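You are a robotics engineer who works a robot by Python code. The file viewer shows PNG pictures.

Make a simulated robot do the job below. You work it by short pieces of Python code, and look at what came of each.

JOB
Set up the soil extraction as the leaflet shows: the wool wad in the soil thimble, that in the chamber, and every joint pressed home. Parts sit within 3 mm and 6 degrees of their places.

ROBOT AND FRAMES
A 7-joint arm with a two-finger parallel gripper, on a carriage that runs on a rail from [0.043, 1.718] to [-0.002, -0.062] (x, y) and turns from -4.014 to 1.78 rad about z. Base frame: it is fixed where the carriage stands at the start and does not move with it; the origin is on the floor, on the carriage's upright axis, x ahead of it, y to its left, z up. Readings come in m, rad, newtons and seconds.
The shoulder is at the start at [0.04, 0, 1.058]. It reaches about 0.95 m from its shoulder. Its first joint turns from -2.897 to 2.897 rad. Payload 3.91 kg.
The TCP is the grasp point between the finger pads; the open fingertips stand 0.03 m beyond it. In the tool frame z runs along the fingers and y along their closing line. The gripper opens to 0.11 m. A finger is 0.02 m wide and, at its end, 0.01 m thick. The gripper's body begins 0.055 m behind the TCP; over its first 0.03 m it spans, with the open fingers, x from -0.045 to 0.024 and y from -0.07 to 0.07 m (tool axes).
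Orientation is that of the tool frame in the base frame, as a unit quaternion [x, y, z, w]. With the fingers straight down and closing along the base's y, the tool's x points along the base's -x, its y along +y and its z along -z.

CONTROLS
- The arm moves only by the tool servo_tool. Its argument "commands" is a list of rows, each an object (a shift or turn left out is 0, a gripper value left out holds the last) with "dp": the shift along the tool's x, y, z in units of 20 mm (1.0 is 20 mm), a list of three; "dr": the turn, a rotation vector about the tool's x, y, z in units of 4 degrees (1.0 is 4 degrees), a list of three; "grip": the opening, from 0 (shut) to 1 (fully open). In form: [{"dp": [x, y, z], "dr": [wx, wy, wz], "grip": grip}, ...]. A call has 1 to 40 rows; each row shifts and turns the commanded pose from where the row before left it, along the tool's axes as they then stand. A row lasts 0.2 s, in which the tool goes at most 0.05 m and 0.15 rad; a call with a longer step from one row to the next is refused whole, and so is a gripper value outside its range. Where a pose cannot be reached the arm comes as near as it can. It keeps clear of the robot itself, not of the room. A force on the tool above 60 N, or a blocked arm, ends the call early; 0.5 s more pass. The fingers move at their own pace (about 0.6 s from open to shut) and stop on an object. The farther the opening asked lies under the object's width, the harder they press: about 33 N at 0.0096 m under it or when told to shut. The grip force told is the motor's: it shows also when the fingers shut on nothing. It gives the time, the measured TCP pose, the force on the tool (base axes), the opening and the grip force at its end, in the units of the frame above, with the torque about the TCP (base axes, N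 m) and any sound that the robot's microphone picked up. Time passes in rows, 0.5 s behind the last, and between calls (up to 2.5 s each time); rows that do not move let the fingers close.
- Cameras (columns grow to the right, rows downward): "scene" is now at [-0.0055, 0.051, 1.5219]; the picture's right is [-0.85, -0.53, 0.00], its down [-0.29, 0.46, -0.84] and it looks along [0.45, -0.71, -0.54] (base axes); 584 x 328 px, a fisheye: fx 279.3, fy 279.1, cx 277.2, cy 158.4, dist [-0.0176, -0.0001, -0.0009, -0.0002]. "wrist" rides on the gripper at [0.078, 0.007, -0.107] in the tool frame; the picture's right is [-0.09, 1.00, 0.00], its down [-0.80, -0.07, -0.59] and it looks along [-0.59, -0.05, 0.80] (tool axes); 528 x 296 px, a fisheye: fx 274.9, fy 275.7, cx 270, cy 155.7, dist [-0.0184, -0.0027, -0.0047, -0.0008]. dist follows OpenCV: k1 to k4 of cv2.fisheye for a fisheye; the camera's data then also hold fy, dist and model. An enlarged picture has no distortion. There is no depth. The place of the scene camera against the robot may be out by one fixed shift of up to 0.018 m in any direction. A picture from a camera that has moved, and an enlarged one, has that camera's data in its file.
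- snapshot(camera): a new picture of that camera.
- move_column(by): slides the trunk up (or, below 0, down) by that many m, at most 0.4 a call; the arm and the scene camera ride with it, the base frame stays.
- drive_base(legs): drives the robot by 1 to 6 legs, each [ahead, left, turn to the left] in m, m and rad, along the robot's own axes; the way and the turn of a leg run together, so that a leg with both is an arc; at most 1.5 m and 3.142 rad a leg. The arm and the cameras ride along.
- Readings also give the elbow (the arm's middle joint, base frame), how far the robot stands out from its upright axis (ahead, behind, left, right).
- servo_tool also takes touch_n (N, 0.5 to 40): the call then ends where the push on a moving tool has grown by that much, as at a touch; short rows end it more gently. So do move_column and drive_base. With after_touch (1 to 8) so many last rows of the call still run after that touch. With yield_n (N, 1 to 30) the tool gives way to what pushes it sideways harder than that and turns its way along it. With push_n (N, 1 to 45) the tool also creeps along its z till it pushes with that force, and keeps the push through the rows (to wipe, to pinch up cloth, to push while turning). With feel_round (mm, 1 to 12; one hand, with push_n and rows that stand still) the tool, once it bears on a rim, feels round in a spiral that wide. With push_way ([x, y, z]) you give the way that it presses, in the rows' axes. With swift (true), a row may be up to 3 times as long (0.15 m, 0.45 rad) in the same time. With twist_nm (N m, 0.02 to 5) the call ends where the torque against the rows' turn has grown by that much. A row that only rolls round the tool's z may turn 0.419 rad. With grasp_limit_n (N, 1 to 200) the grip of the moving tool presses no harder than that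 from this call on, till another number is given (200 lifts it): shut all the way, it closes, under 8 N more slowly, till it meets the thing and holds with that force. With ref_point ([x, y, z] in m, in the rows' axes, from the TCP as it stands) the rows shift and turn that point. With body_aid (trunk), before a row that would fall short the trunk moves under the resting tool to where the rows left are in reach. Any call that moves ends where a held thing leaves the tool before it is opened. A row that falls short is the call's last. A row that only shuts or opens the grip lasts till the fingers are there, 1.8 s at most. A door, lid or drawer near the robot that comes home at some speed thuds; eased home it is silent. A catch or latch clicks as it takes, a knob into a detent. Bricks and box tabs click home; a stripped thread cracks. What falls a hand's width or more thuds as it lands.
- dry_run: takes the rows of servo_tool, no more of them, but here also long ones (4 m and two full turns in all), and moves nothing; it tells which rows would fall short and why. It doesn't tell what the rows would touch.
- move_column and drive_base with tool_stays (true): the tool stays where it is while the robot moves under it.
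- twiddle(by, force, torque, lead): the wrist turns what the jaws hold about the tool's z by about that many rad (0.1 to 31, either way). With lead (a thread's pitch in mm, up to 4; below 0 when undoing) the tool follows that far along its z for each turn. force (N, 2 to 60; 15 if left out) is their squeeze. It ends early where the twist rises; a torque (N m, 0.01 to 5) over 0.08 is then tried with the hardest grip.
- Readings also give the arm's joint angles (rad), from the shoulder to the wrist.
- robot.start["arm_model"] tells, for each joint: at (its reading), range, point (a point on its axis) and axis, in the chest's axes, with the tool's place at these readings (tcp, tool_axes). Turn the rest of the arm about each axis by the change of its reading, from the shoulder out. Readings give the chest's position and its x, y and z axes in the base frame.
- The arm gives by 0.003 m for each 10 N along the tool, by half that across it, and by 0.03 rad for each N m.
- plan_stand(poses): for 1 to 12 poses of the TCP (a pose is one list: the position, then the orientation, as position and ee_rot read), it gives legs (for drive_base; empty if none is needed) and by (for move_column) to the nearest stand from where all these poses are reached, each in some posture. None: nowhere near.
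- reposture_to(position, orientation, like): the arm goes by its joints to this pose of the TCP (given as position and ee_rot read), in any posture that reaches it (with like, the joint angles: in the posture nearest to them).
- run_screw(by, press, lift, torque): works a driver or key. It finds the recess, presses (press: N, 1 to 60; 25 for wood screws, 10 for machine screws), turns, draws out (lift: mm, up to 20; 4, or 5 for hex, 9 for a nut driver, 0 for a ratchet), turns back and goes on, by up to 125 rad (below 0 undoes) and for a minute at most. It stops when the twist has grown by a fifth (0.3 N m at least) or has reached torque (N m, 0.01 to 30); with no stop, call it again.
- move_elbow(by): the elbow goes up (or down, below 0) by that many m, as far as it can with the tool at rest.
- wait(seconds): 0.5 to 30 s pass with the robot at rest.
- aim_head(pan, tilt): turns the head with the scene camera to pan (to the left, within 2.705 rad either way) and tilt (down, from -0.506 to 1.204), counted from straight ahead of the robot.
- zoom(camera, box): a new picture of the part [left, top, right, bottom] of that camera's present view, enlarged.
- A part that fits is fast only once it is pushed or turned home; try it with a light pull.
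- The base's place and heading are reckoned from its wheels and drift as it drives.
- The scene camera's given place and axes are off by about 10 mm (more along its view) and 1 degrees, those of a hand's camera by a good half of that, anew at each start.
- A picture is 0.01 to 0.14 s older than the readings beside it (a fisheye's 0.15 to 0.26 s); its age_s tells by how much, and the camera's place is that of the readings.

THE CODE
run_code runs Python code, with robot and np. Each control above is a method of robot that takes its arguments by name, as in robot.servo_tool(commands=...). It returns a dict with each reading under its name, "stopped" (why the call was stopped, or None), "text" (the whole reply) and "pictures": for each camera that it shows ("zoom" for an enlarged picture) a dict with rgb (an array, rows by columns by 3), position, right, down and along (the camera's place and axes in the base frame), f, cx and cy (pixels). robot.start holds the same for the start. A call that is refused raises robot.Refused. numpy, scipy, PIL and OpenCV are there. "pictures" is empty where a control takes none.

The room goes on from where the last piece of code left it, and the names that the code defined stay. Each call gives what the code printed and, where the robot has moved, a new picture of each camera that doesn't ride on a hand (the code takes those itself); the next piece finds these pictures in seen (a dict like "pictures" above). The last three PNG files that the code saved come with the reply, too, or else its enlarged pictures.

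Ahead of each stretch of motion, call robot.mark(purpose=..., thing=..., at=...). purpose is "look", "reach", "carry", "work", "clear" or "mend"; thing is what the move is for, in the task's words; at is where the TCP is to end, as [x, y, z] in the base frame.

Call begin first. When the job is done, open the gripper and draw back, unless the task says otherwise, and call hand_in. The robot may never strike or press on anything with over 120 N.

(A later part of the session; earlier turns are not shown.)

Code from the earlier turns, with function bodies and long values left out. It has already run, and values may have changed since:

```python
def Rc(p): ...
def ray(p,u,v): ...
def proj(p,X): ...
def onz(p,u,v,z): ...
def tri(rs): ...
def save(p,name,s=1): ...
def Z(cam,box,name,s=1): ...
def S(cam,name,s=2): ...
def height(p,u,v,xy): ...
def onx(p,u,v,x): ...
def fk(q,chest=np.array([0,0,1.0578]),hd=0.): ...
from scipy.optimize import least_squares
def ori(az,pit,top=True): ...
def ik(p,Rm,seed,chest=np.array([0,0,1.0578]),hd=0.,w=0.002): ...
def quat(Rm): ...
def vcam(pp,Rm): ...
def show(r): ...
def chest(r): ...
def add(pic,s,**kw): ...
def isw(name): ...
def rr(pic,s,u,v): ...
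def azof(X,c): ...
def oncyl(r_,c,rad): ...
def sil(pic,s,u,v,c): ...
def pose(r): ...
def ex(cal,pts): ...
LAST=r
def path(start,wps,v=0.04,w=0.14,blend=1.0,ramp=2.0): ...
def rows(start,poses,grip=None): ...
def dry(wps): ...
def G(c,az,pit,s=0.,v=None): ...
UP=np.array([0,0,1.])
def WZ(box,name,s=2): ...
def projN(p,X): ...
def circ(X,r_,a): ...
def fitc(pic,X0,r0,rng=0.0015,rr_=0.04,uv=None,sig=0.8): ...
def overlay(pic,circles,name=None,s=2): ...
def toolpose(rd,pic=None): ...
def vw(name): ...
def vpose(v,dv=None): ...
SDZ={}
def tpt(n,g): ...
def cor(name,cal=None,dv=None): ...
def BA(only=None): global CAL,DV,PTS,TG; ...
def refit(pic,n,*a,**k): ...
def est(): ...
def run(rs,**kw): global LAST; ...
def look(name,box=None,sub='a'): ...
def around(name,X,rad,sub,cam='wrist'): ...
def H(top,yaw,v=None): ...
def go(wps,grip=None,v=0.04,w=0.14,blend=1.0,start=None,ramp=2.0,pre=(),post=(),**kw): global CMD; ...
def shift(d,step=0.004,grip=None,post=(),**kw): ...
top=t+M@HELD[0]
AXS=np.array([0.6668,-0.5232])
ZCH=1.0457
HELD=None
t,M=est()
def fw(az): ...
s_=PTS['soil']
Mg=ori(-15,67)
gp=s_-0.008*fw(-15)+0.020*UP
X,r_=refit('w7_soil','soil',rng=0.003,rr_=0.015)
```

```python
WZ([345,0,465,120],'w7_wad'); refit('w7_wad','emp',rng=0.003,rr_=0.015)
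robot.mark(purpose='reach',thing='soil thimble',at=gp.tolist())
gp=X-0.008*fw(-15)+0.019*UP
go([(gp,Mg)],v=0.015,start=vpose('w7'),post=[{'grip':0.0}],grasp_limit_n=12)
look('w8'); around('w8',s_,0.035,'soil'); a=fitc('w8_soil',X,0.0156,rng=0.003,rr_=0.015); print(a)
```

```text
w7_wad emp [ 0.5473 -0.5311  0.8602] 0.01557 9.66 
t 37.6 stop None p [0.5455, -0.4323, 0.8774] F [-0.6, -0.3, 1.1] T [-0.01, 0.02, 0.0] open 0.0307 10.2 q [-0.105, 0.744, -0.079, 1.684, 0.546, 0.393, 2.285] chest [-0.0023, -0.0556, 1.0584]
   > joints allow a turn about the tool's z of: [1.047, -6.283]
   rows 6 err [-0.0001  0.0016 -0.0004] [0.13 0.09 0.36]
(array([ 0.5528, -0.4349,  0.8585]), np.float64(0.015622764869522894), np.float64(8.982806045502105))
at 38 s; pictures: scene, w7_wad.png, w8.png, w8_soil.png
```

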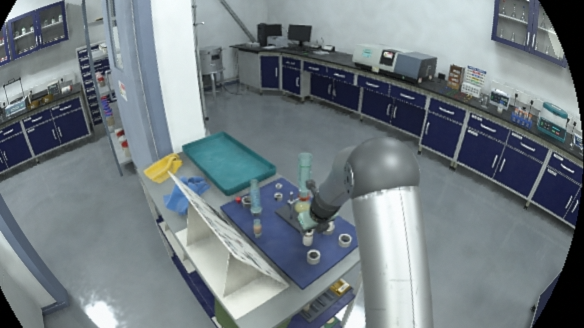

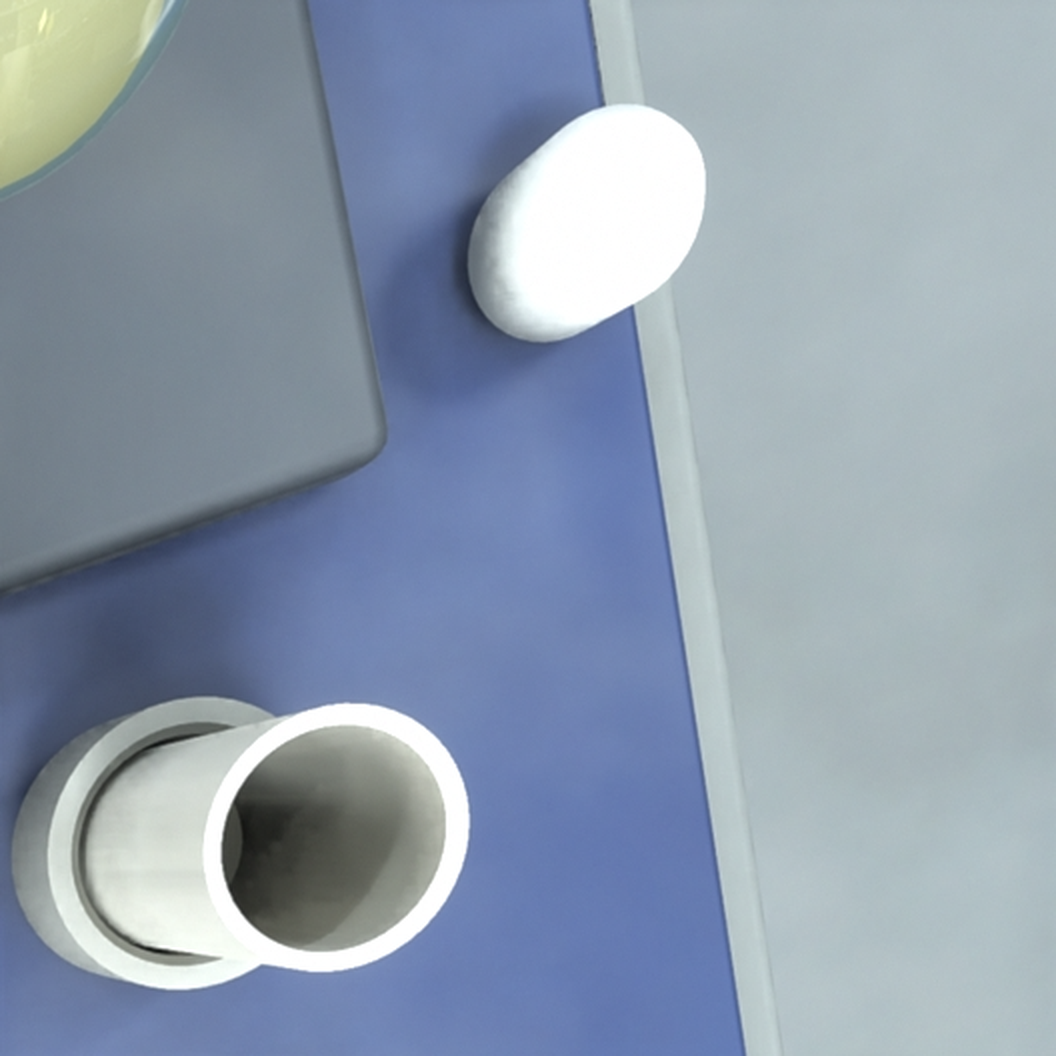

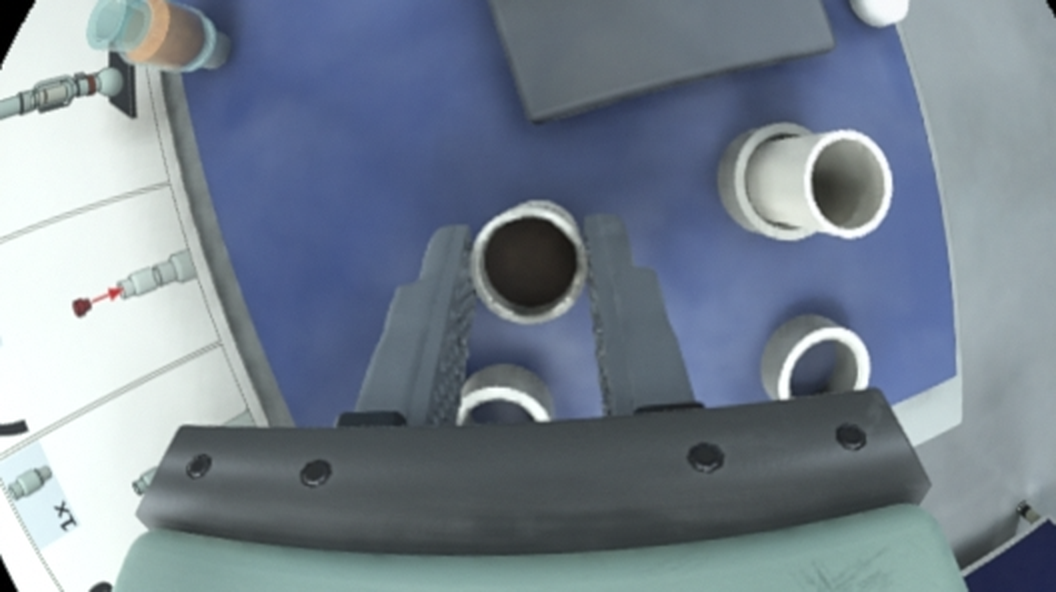

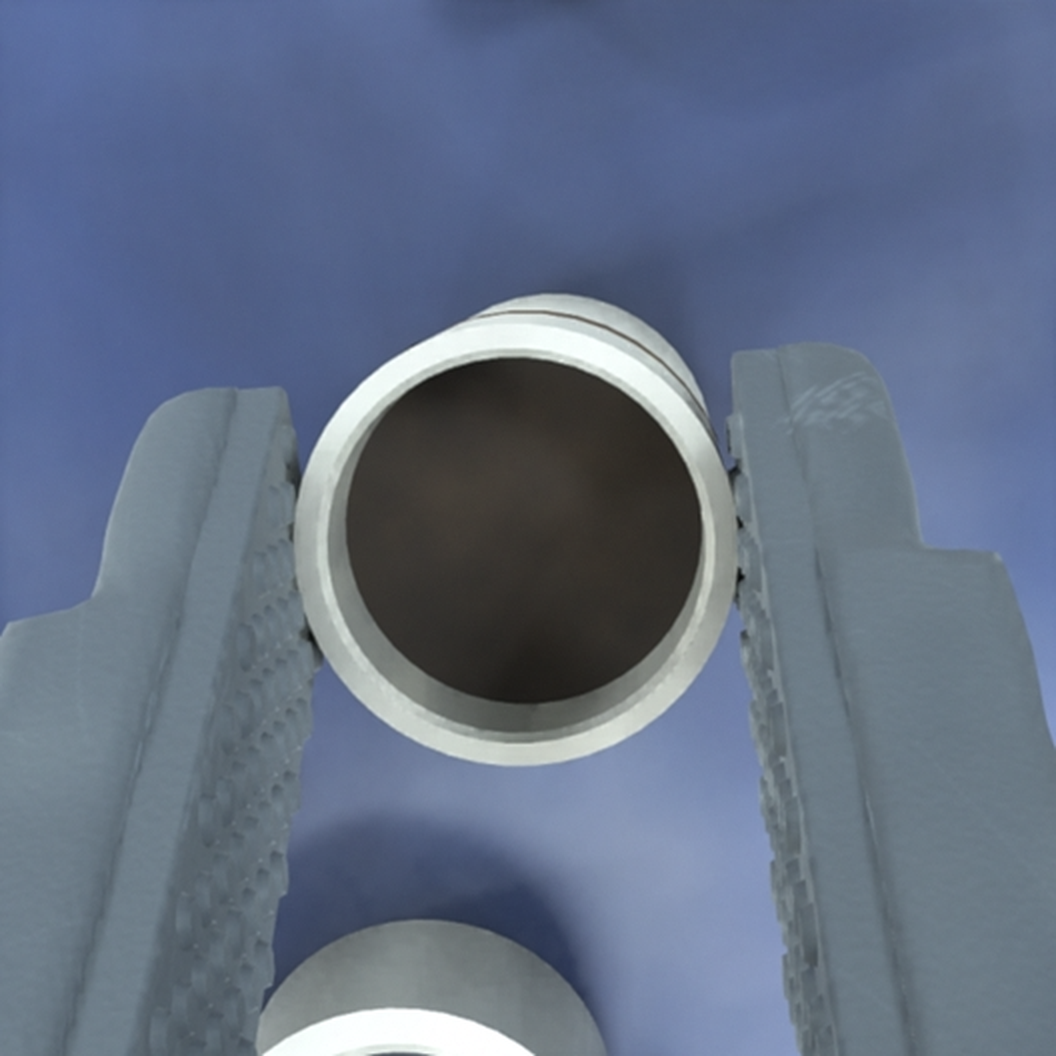

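```python
t,M=vpose('w8'); HELD=(M.T@(a[0]-t),M.T); LT=0.0716
robot.mark(purpose='carry',thing='soil thimble',at=H([*AXS,ZCH+0.014],0)[0].tolist())
LAST=robot.move_column(by=0.08); show(LAST)
t,M=est(); top=t+M@HELD[0]
ax3=np.array([*AXS,0.])
wps=[H([0.585,-0.475,ZCH+LT+0.012],0),H(ax3-0.04*fw(-15)+UP*(ZCH+LT+0.012),0,0.03)]
dry(wps+[H(ax3+UP*(ZCH+LT+0.008),0),H(ax3+UP*(ZCH+0.012),0)])
```

```text
t 39.2 stop None p [0.5432, -0.4324, 0.956] F [0.8, 0.5, -1.3] T [0.02, 0.03, 0.01] open 0.0307 9.9 q [-0.096, 0.744, -0.065, 1.684, 0.525, 0.389, 2.304] chest [-0.0011, -0.0555, 1.1367]
every row is in reach
at 39 s; pictures: scene
```

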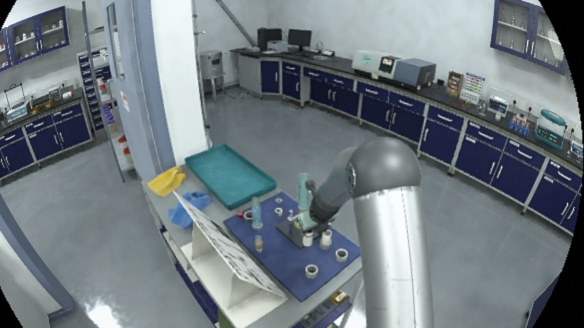

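```python
go(wps)
look('w9'); t,M=vpose('w9'); top=t+M@HELD[0]; ax=M@HELD[1]@UP
around('w9',top,0.035,'soil'); print(top,ax,fitc('w9_soil',top,0.0156,rr_=0.015),fitc('w9_soil',top-0.012*ax,0.0135,rr_=0.03),fitc('w8_soil',a[0]-0.012*UP,0.0135,rr_=0.03))
around('w9',ax3+ZCH*UP,0.05,'cham'); b=fitc('w9_cham',ax3+ZCH*UP,0.0236,rng=0.003,rr_=0.015); print(b)
def SZ(name,X,rad):
    SDZ[name]=LAST['chest position'][2]-1.0584; return around(name,np.array(X),rad,'a',cam='scene')
SZ('s9',ax3+1.05*UP,0.1)
```

```text
t 41.4 stop None p [0.6229, -0.5124, 1.1482] F [0.2, -0.2, 0.2] T [-0.02, 0.02, 0.0] open 0.0307 10.0 q [-0.145, 0.813, -0.253, 0.976, 0.41, 1.031, 2.552] chest [-0.001, -0.0555, 1.1367]
   > joints allow a turn about the tool's z of: [0.524, -6.109]
   rows 9 err [ 0.003  -0.0007  0.0003] [0.03 0.02 0.01]
[ 0.6315 -0.5133  1.13  ] [ 0.001  -0.0005  1.    ] (array([ 0.6316, -0.5133,  1.13  ]), np.float64(0.015610409716431848), np.float64(7.232737127164882)) (array([ 0.6313, -0.5132,  1.118 ]), np.float64(0.013487376499640583), np.float64(8.586957644134635)) (array([ 0.5523, -0.4347,  0.8465]), np.float64(0.01334544989277172), np.float64(8.68275143296353))
(array([ 0.6685, -0.5237,  1.0457]), np.float64(0.023635108384598796), np.float64(7.871919651194291))
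at 41 s; pictures: scene, w9_soil.png, w9_cham.png, s9_a.png
```

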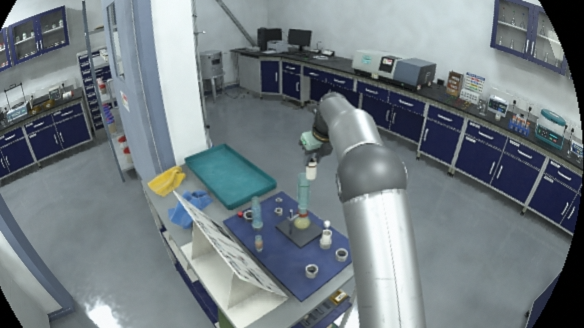

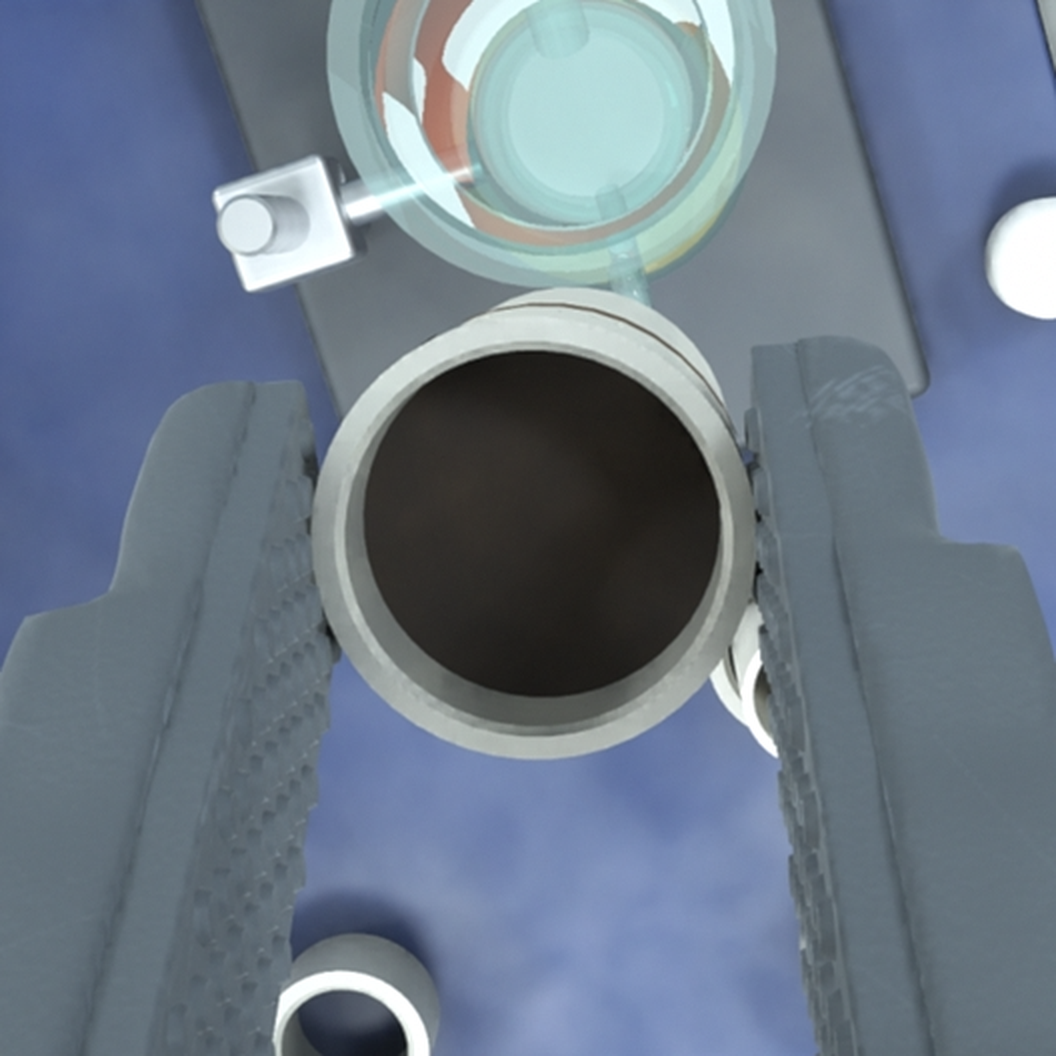

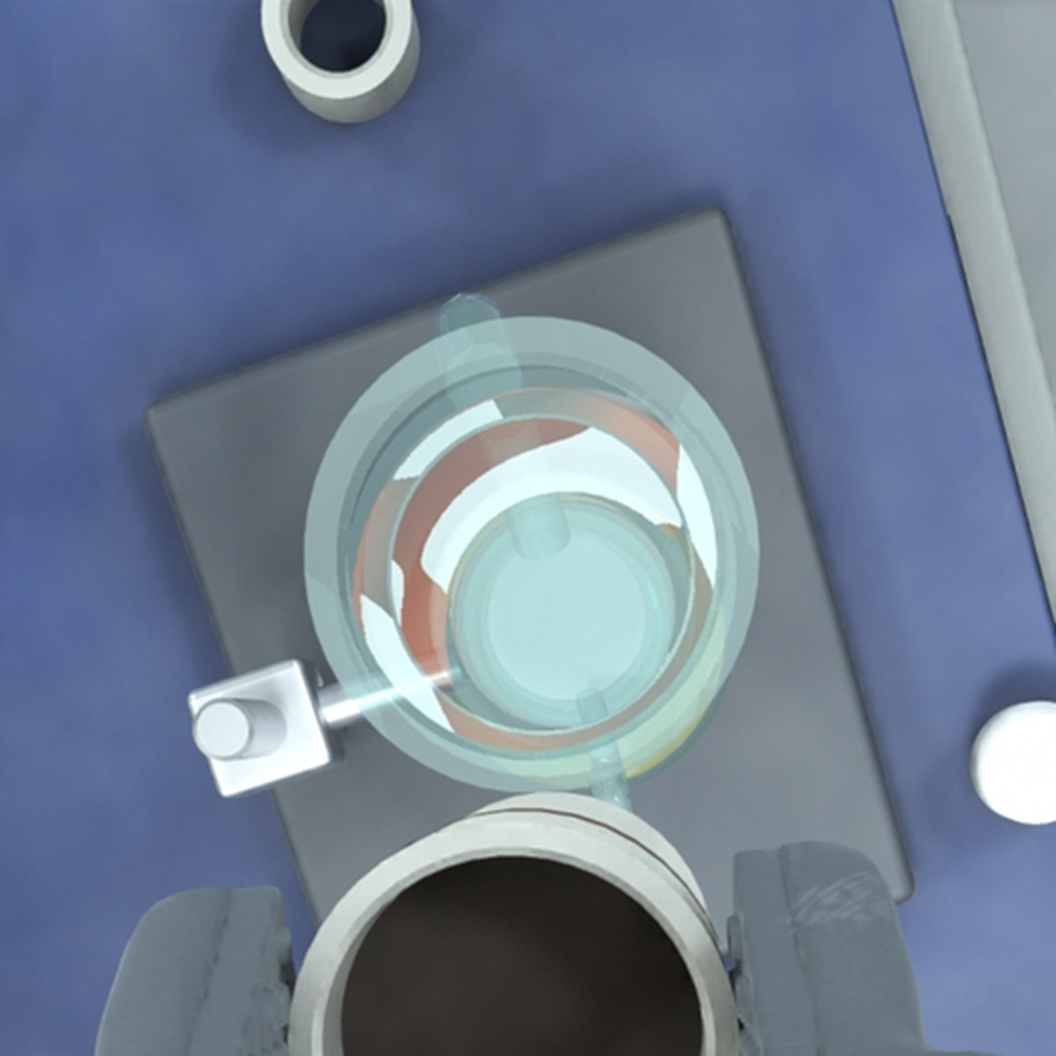

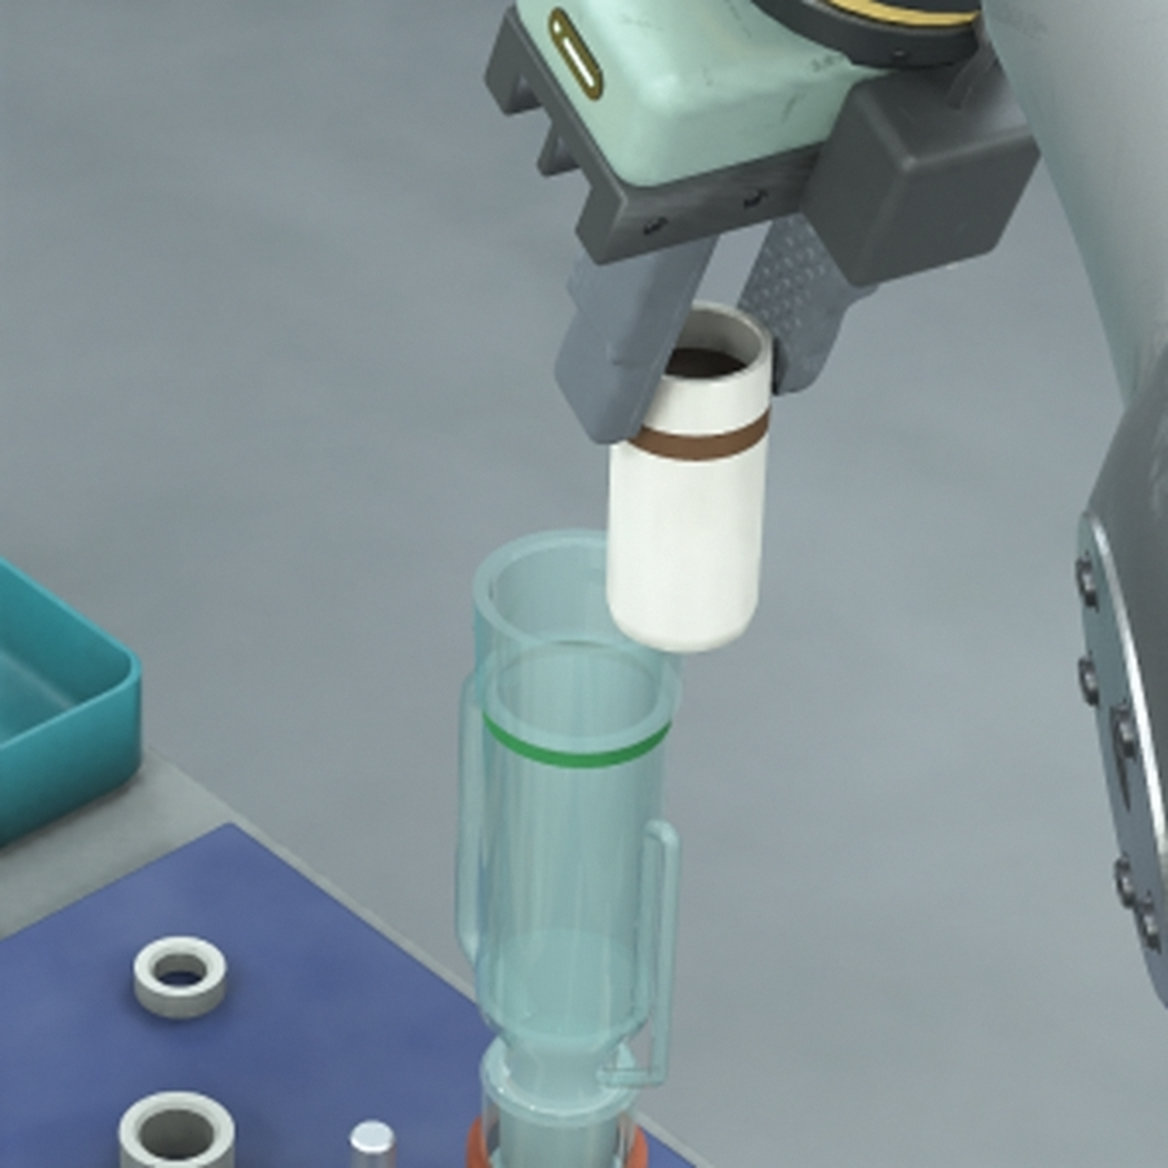

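```python
ax3=np.array([0.668,-0.5236,0])
go([H(ax3+UP*(ZCH+LT+0.011),0),H(ax3+UP*(ZCH+LT-0.012),0,0.007)],v=0.018,blend=0.6,start=vpose('w9'))
look('w10'); t,M=vpose('w10'); top=t+M@HELD[0]; ax=M@HELD[1]@UP
around('w10',ax3+ZCH*UP,0.045,'cham'); b=fitc('w10_cham',ax3+ZCH*UP,0.0236,rng=0.003,rr_=0.015); print(top,ax,b,fitc('w10_cham',top,0.0156,rr_=0.015))
```

```text
t 43.4 stop None p [0.6582, -0.5209, 1.1243] F [-0.3, -0.1, -0.4] T [0.06, 0.02, -0.03] open 0.0307 10.1 q [-0.141, 0.955, -0.253, 0.778, 0.414, 1.073, 2.597] chest [-0.0011, -0.0555, 1.1367]
   > joints allow a turn about the tool's z of: [0.524, -5.934]
   rows 8 err [-0.0019  0.0009 -0.0001] [-0.26 -0.18  0.  ]
[ 0.6661 -0.523   1.1056] [-0.0031  0.0047  1.    ] (array([ 0.6672, -0.524 ,  1.0457]), np.float64(0.023641536053911894), np.float64(4.704473556277558)) (array([ 0.6662, -0.523 ,  1.1056]), np.float64(0.015610147182163855), np.float64(7.073197208863356))
at 43 s; pictures: scene, w10.png, w10_cham.png
```

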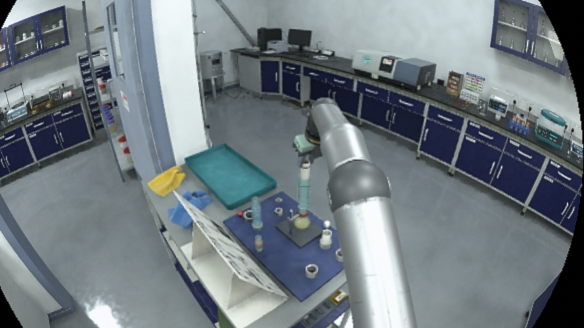

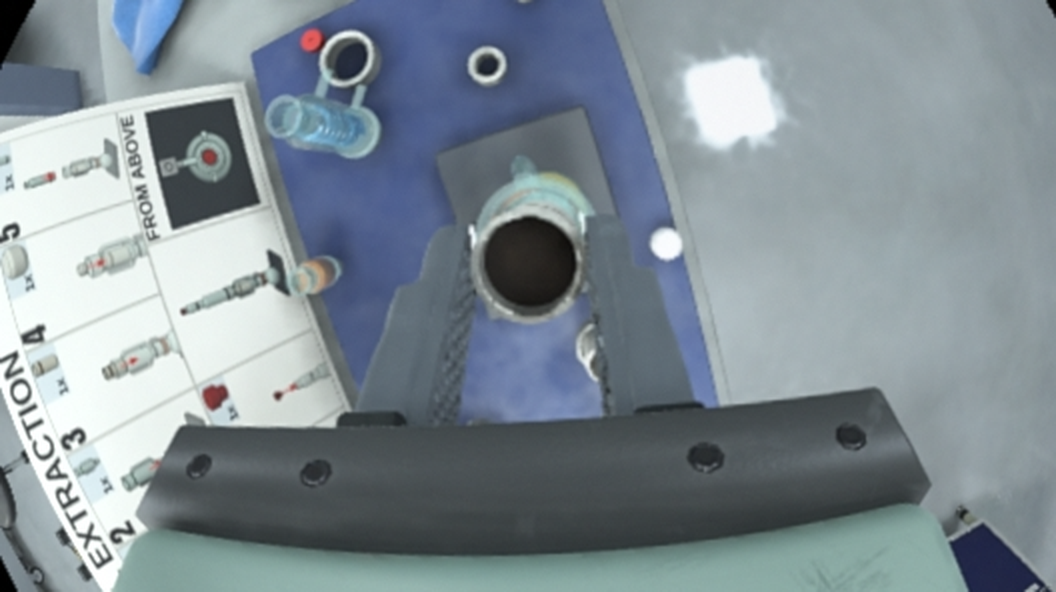

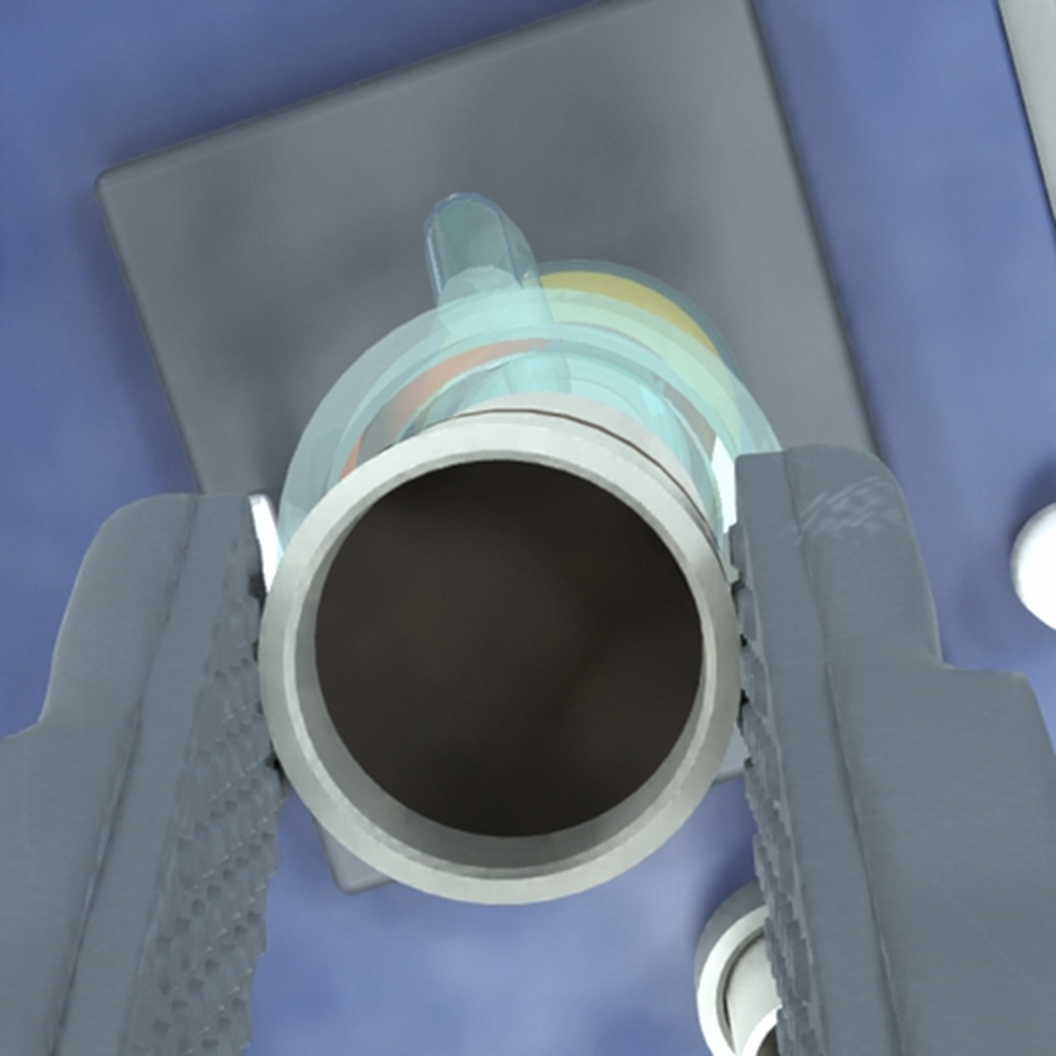

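```python
t,M=vpose('w10')
go([(t+[0.0008,-0.0007,-0.01],M),(t+[0.0008,-0.0007,-0.0455],M)],v=0.005,start=(t,M),ramp=1,touch_n=3)
look('w11'); t,M=vpose('w11'); top=t+M@HELD[0]
around('w11',ax3+ZCH*UP,0.045,'cham'); b=fitc('w11_cham',ax3+ZCH*UP,0.0236,rng=0.003,rr_=0.015); print(top,b,fitc('w11_cham',top,0.0156,rr_=0.015))
SZ('s11',ax3+1.0*UP,0.1)
```

```text
t 45.9 stop None p [0.6573, -0.5225, 1.0801] F [0.5, -0.2, -0.2] T [-0.01, 0.01, 0.01] open 0.0307 9.8 q [-0.143, 0.981, -0.241, 0.852, 0.426, 0.976, 2.566] chest [-0.001, -0.0555, 1.1367]
   > joints allow a turn about the tool's z of: [0.524, -6.109]
   rows 11 err [-0.0008 -0.0005  0.0007] [-0.03  0.    0.01]
[ 0.6664 -0.5245  1.0611] (array([ 0.6673, -0.5238,  1.0457]), np.float64(0.023476067533399807), np.float64(4.984457288572168)) (array([ 0.6666, -0.5245,  1.0611]), np.float64(0.01557640187899868), np.float64(6.555401788227503))
at 46 s; pictures: scene, w11.png, w11_cham.png, s11_a.png
```

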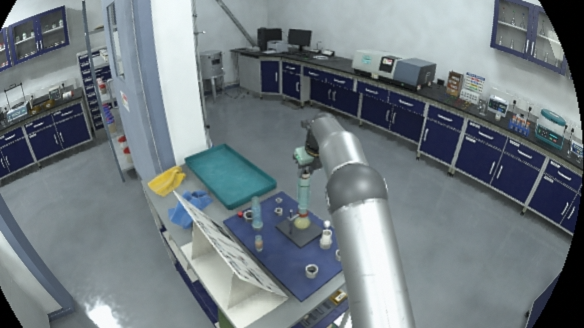

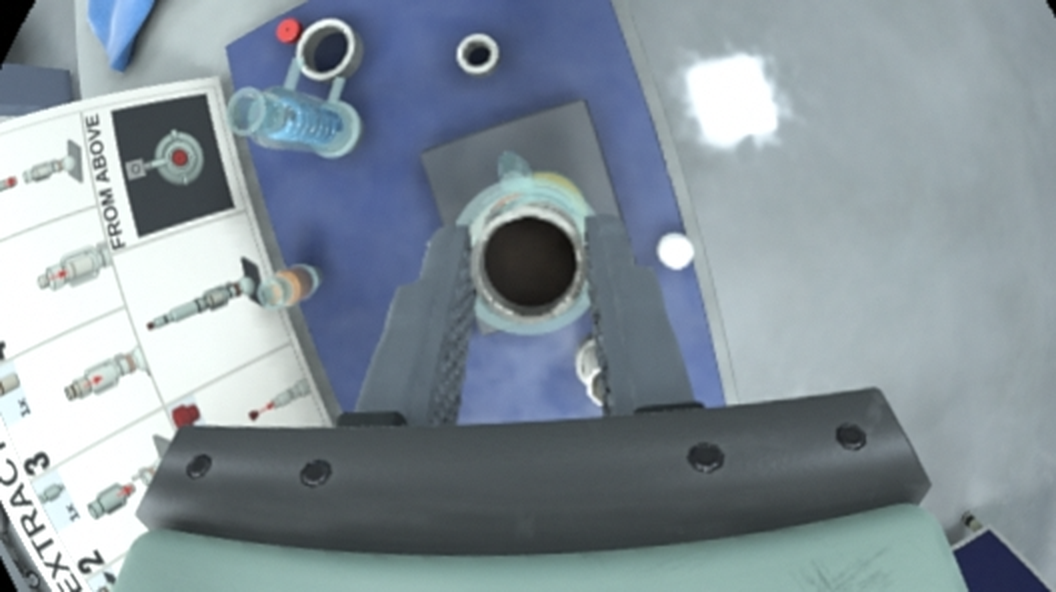

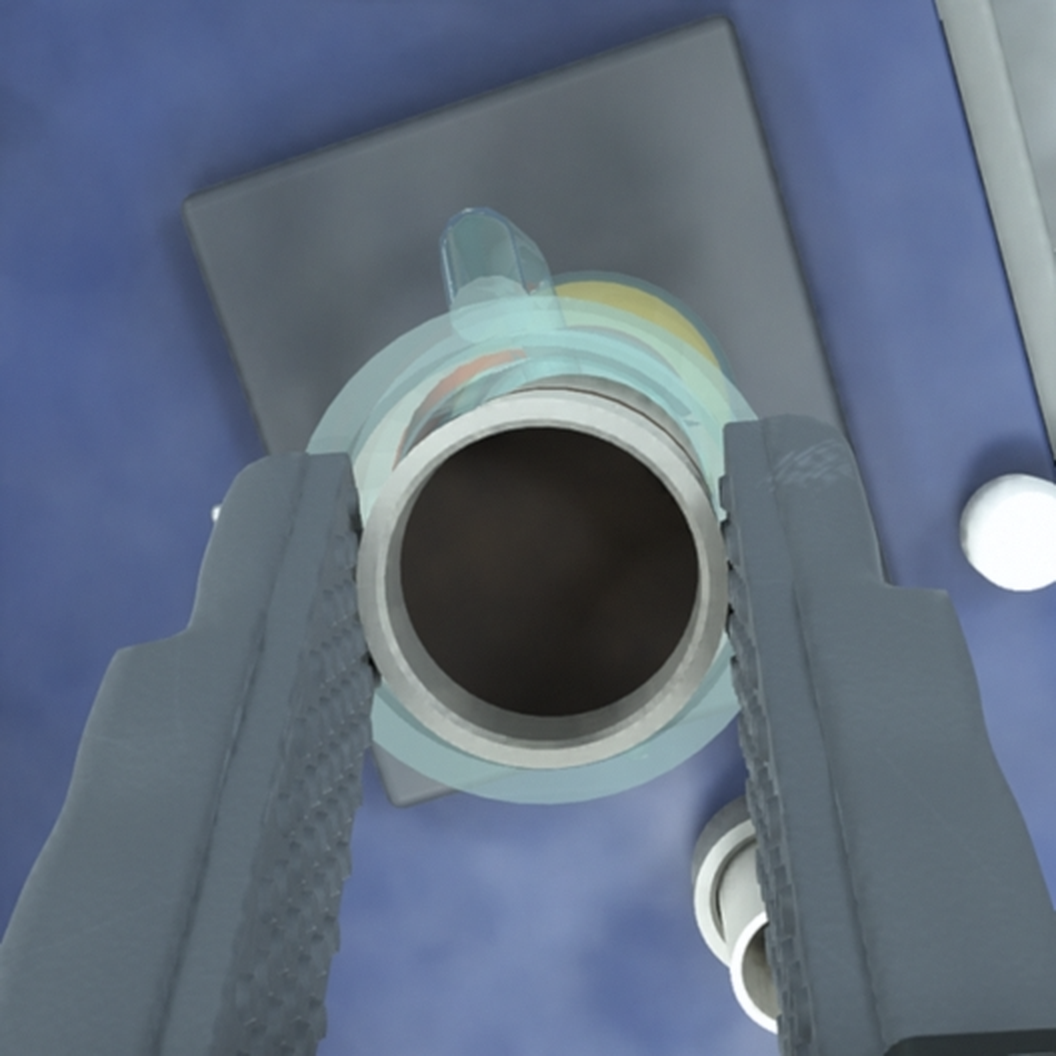

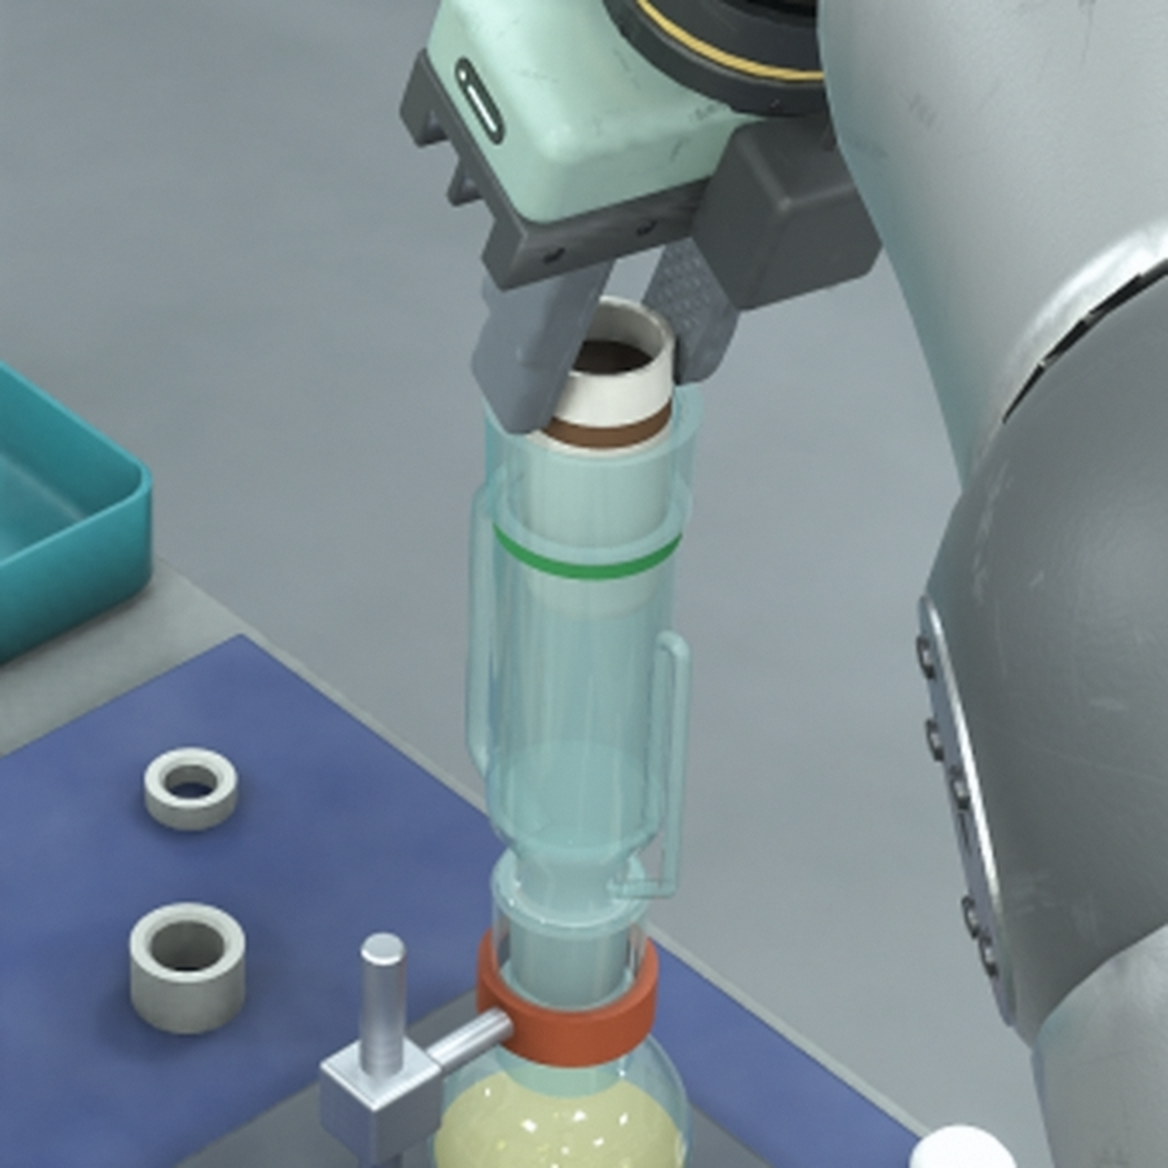

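```python
robot.mark(purpose='clear',thing='soil thimble',at=LAST['position'])
run([{'grip':0.040/0.11}]); HELD=None
look('w12'); around('w12',ax3+1.02*UP,0.035,'cham')
print(fitc('w12_cham',ax3+ZCH*UP,0.0236,rng=0.003,rr_=0.015))
for z_ in (1.0,1.005,1.01): print(fitc('w12_cham',ax3+z_*UP,0.0156,rng=0.002,rr_=0.015),fitc('w12_cham',ax3+(z_-0.012)*UP,0.0135,rng=0.002,rr_=0.015))
SZ('s12',ax3+0.98*UP,0.08)
```

```text
t 46.5 stop None p [0.6573, -0.5224, 1.0803] F [-0.3, -0.3, 0.2] T [0.01, 0.0, -0.01] open 0.0408 0.0 q [-0.143, 0.979, -0.241, 0.852, 0.426, 0.976, 2.566] chest [-0.0011, -0.0555, 1.1367]
   > mean force: [-0.22, -0.21, 0.6]
   > joints allow a turn about the tool's z of: [0.524, -6.109]
(array([ 0.6671, -0.5235,  1.0457]), np.float64(0.023776550485960793), np.float64(5.663698287816759))
(array([ 0.668 , -0.5219,  1.    ]), np.float64(0.01593038000109136), np.float64(5.778954195612764)) (array([ 0.6677, -0.5216,  0.988 ]), np.float64(0.013635525648348086), np.float64(8.590570281208139))
(array([ 0.6684, -0.5223,  1.005 ]), np.float64(0.015544855788616094), np.float64(5.778957378486966)) (array([ 0.6681, -0.522 ,  0.993 ]), np.float64(0.01332337555618872), np.float64(8.59056655277678))
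(array([ 0.6663, -0.5246,  1.01  ]), np.float64(0.015720378421708068), np.float64(5.379538096351813)) (array([ 0.6679, -0.5217,  0.998 ]), np.float64(0.013682780859703288), np.float64(9.976548846838426))
at 47 s; pictures: scene, w12.png, w12_cham.png, s12_a.png
```

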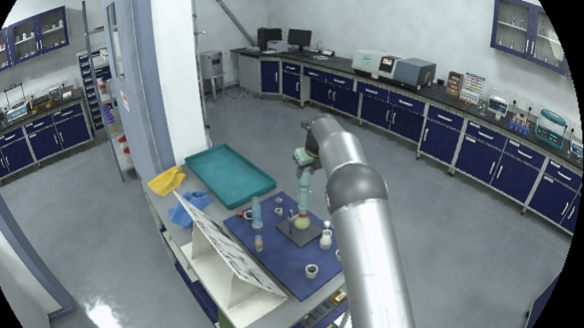

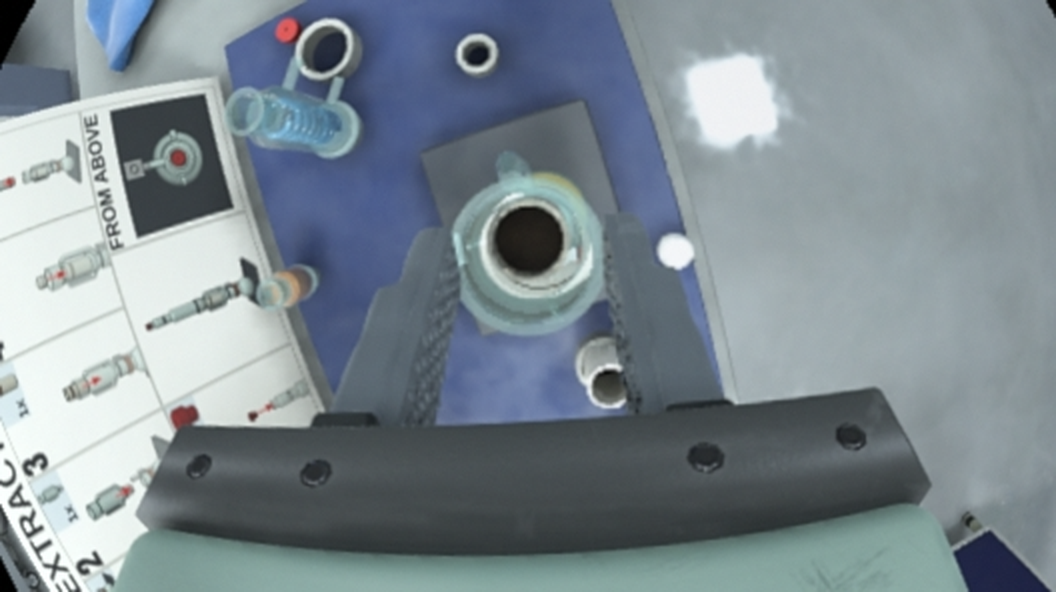

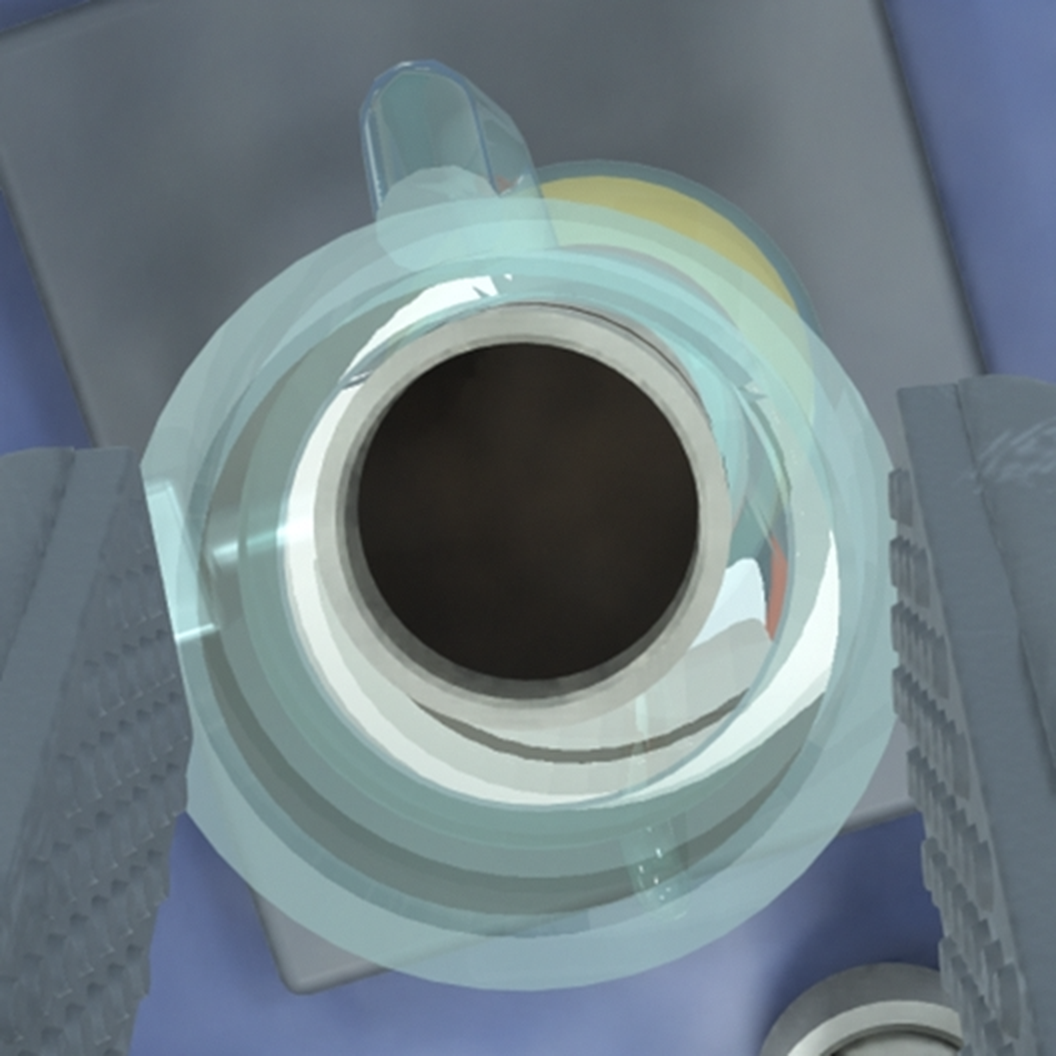

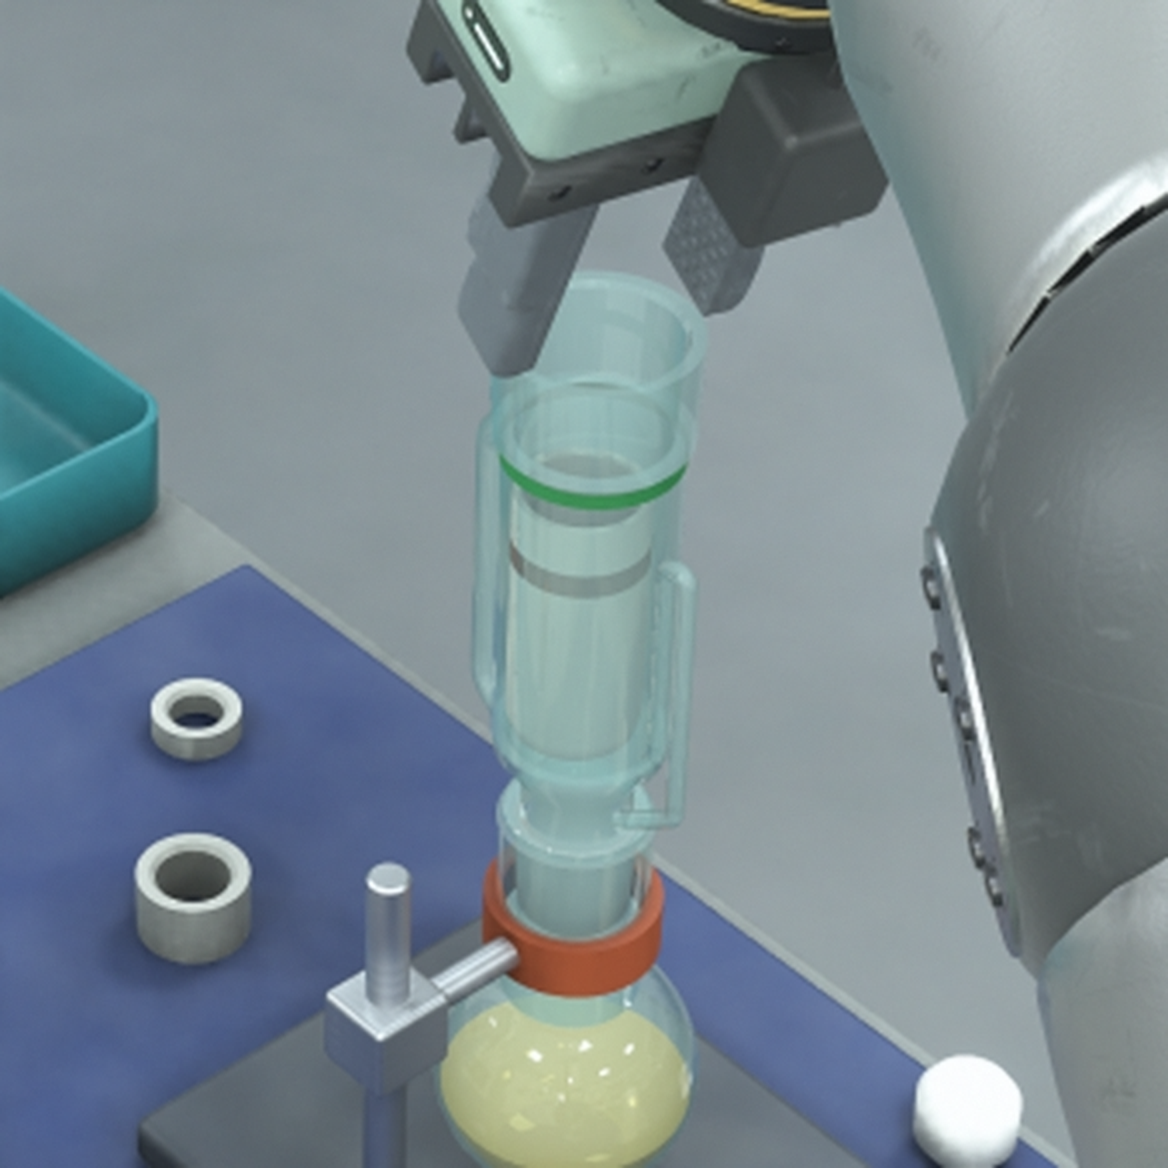

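```python
add('w7_wad',2,wad=(584,224))
around('w12',PTS['wad'],0.04,'wad')
from scipy.spatial import ConvexHull
def wadpts(x):
    cx,cy,z0,z1,r_,c=x; a=np.linspace(0,2*np.pi,60,endpoint=False)
    return np.concatenate([circ([cx,cy,z],rr2,a) for z,rr2 in((z0,r_-c),(z0+c,r_),(z1-c,r_),(z1,r_-c))])
SIL={'w4_wad':[(375,555),(385,505),(415,460),(465,426),(525,415),(590,428),(635,470),(654,535),(645,595),(615,640),(570,672),(520,682),(450,668),(400,625)],
'w7_wad':[(469,255),(480,210),(530,155),(580,115),(625,103),(675,120),(704,170),(703,220),(675,275),(635,305),(585,333),(545,342),(500,327),(476,295)],
's4_a':[(828,968),(838,935),(860,918),(885,912),(915,921),(935,942),(941,968),(935,1000),(912,1026),(882,1034),(852,1024),(833,998)],
's12_a':[(915,1108),(924,1078),(945,1060),(968,1054),(995,1062),(1015,1082),(1022,1110),(1016,1140),(920,1138)]}
def f(x):
    res=[]
    for k,v in SIL.items():
        e=ConvexHull(projN(cor(k),wadpts(x))).equations; q=(np.array(v)+.5)/2-.5
        res+=list((q@e[:,:2].T+e[:,2]).max(1))
    return np.array(res)
SIL.pop('s12_a')
s=least_squares(f,[0.6104,-0.6104,0.787,0.812,0.012,0.003],x_scale=0.001); print(s.x,s.fun.std())
WAD=s.x
p=cor('w7_wad'); print([onz(p,u/2,v/2,0.797) for u,v in((385,440),(310,10),(0,585))])
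```

```text
[ 0.611  -0.6098  0.7832  0.8218  0.0128  0.0134] 1.8942396302446962
[array([ 0.5942, -0.58  ,  0.797 ]), array([ 0.6535, -0.5823,  0.797 ]), array([ 0.5942, -0.5193,  0.797 ])]
at 47 s; pictures: w12_wad.png
```

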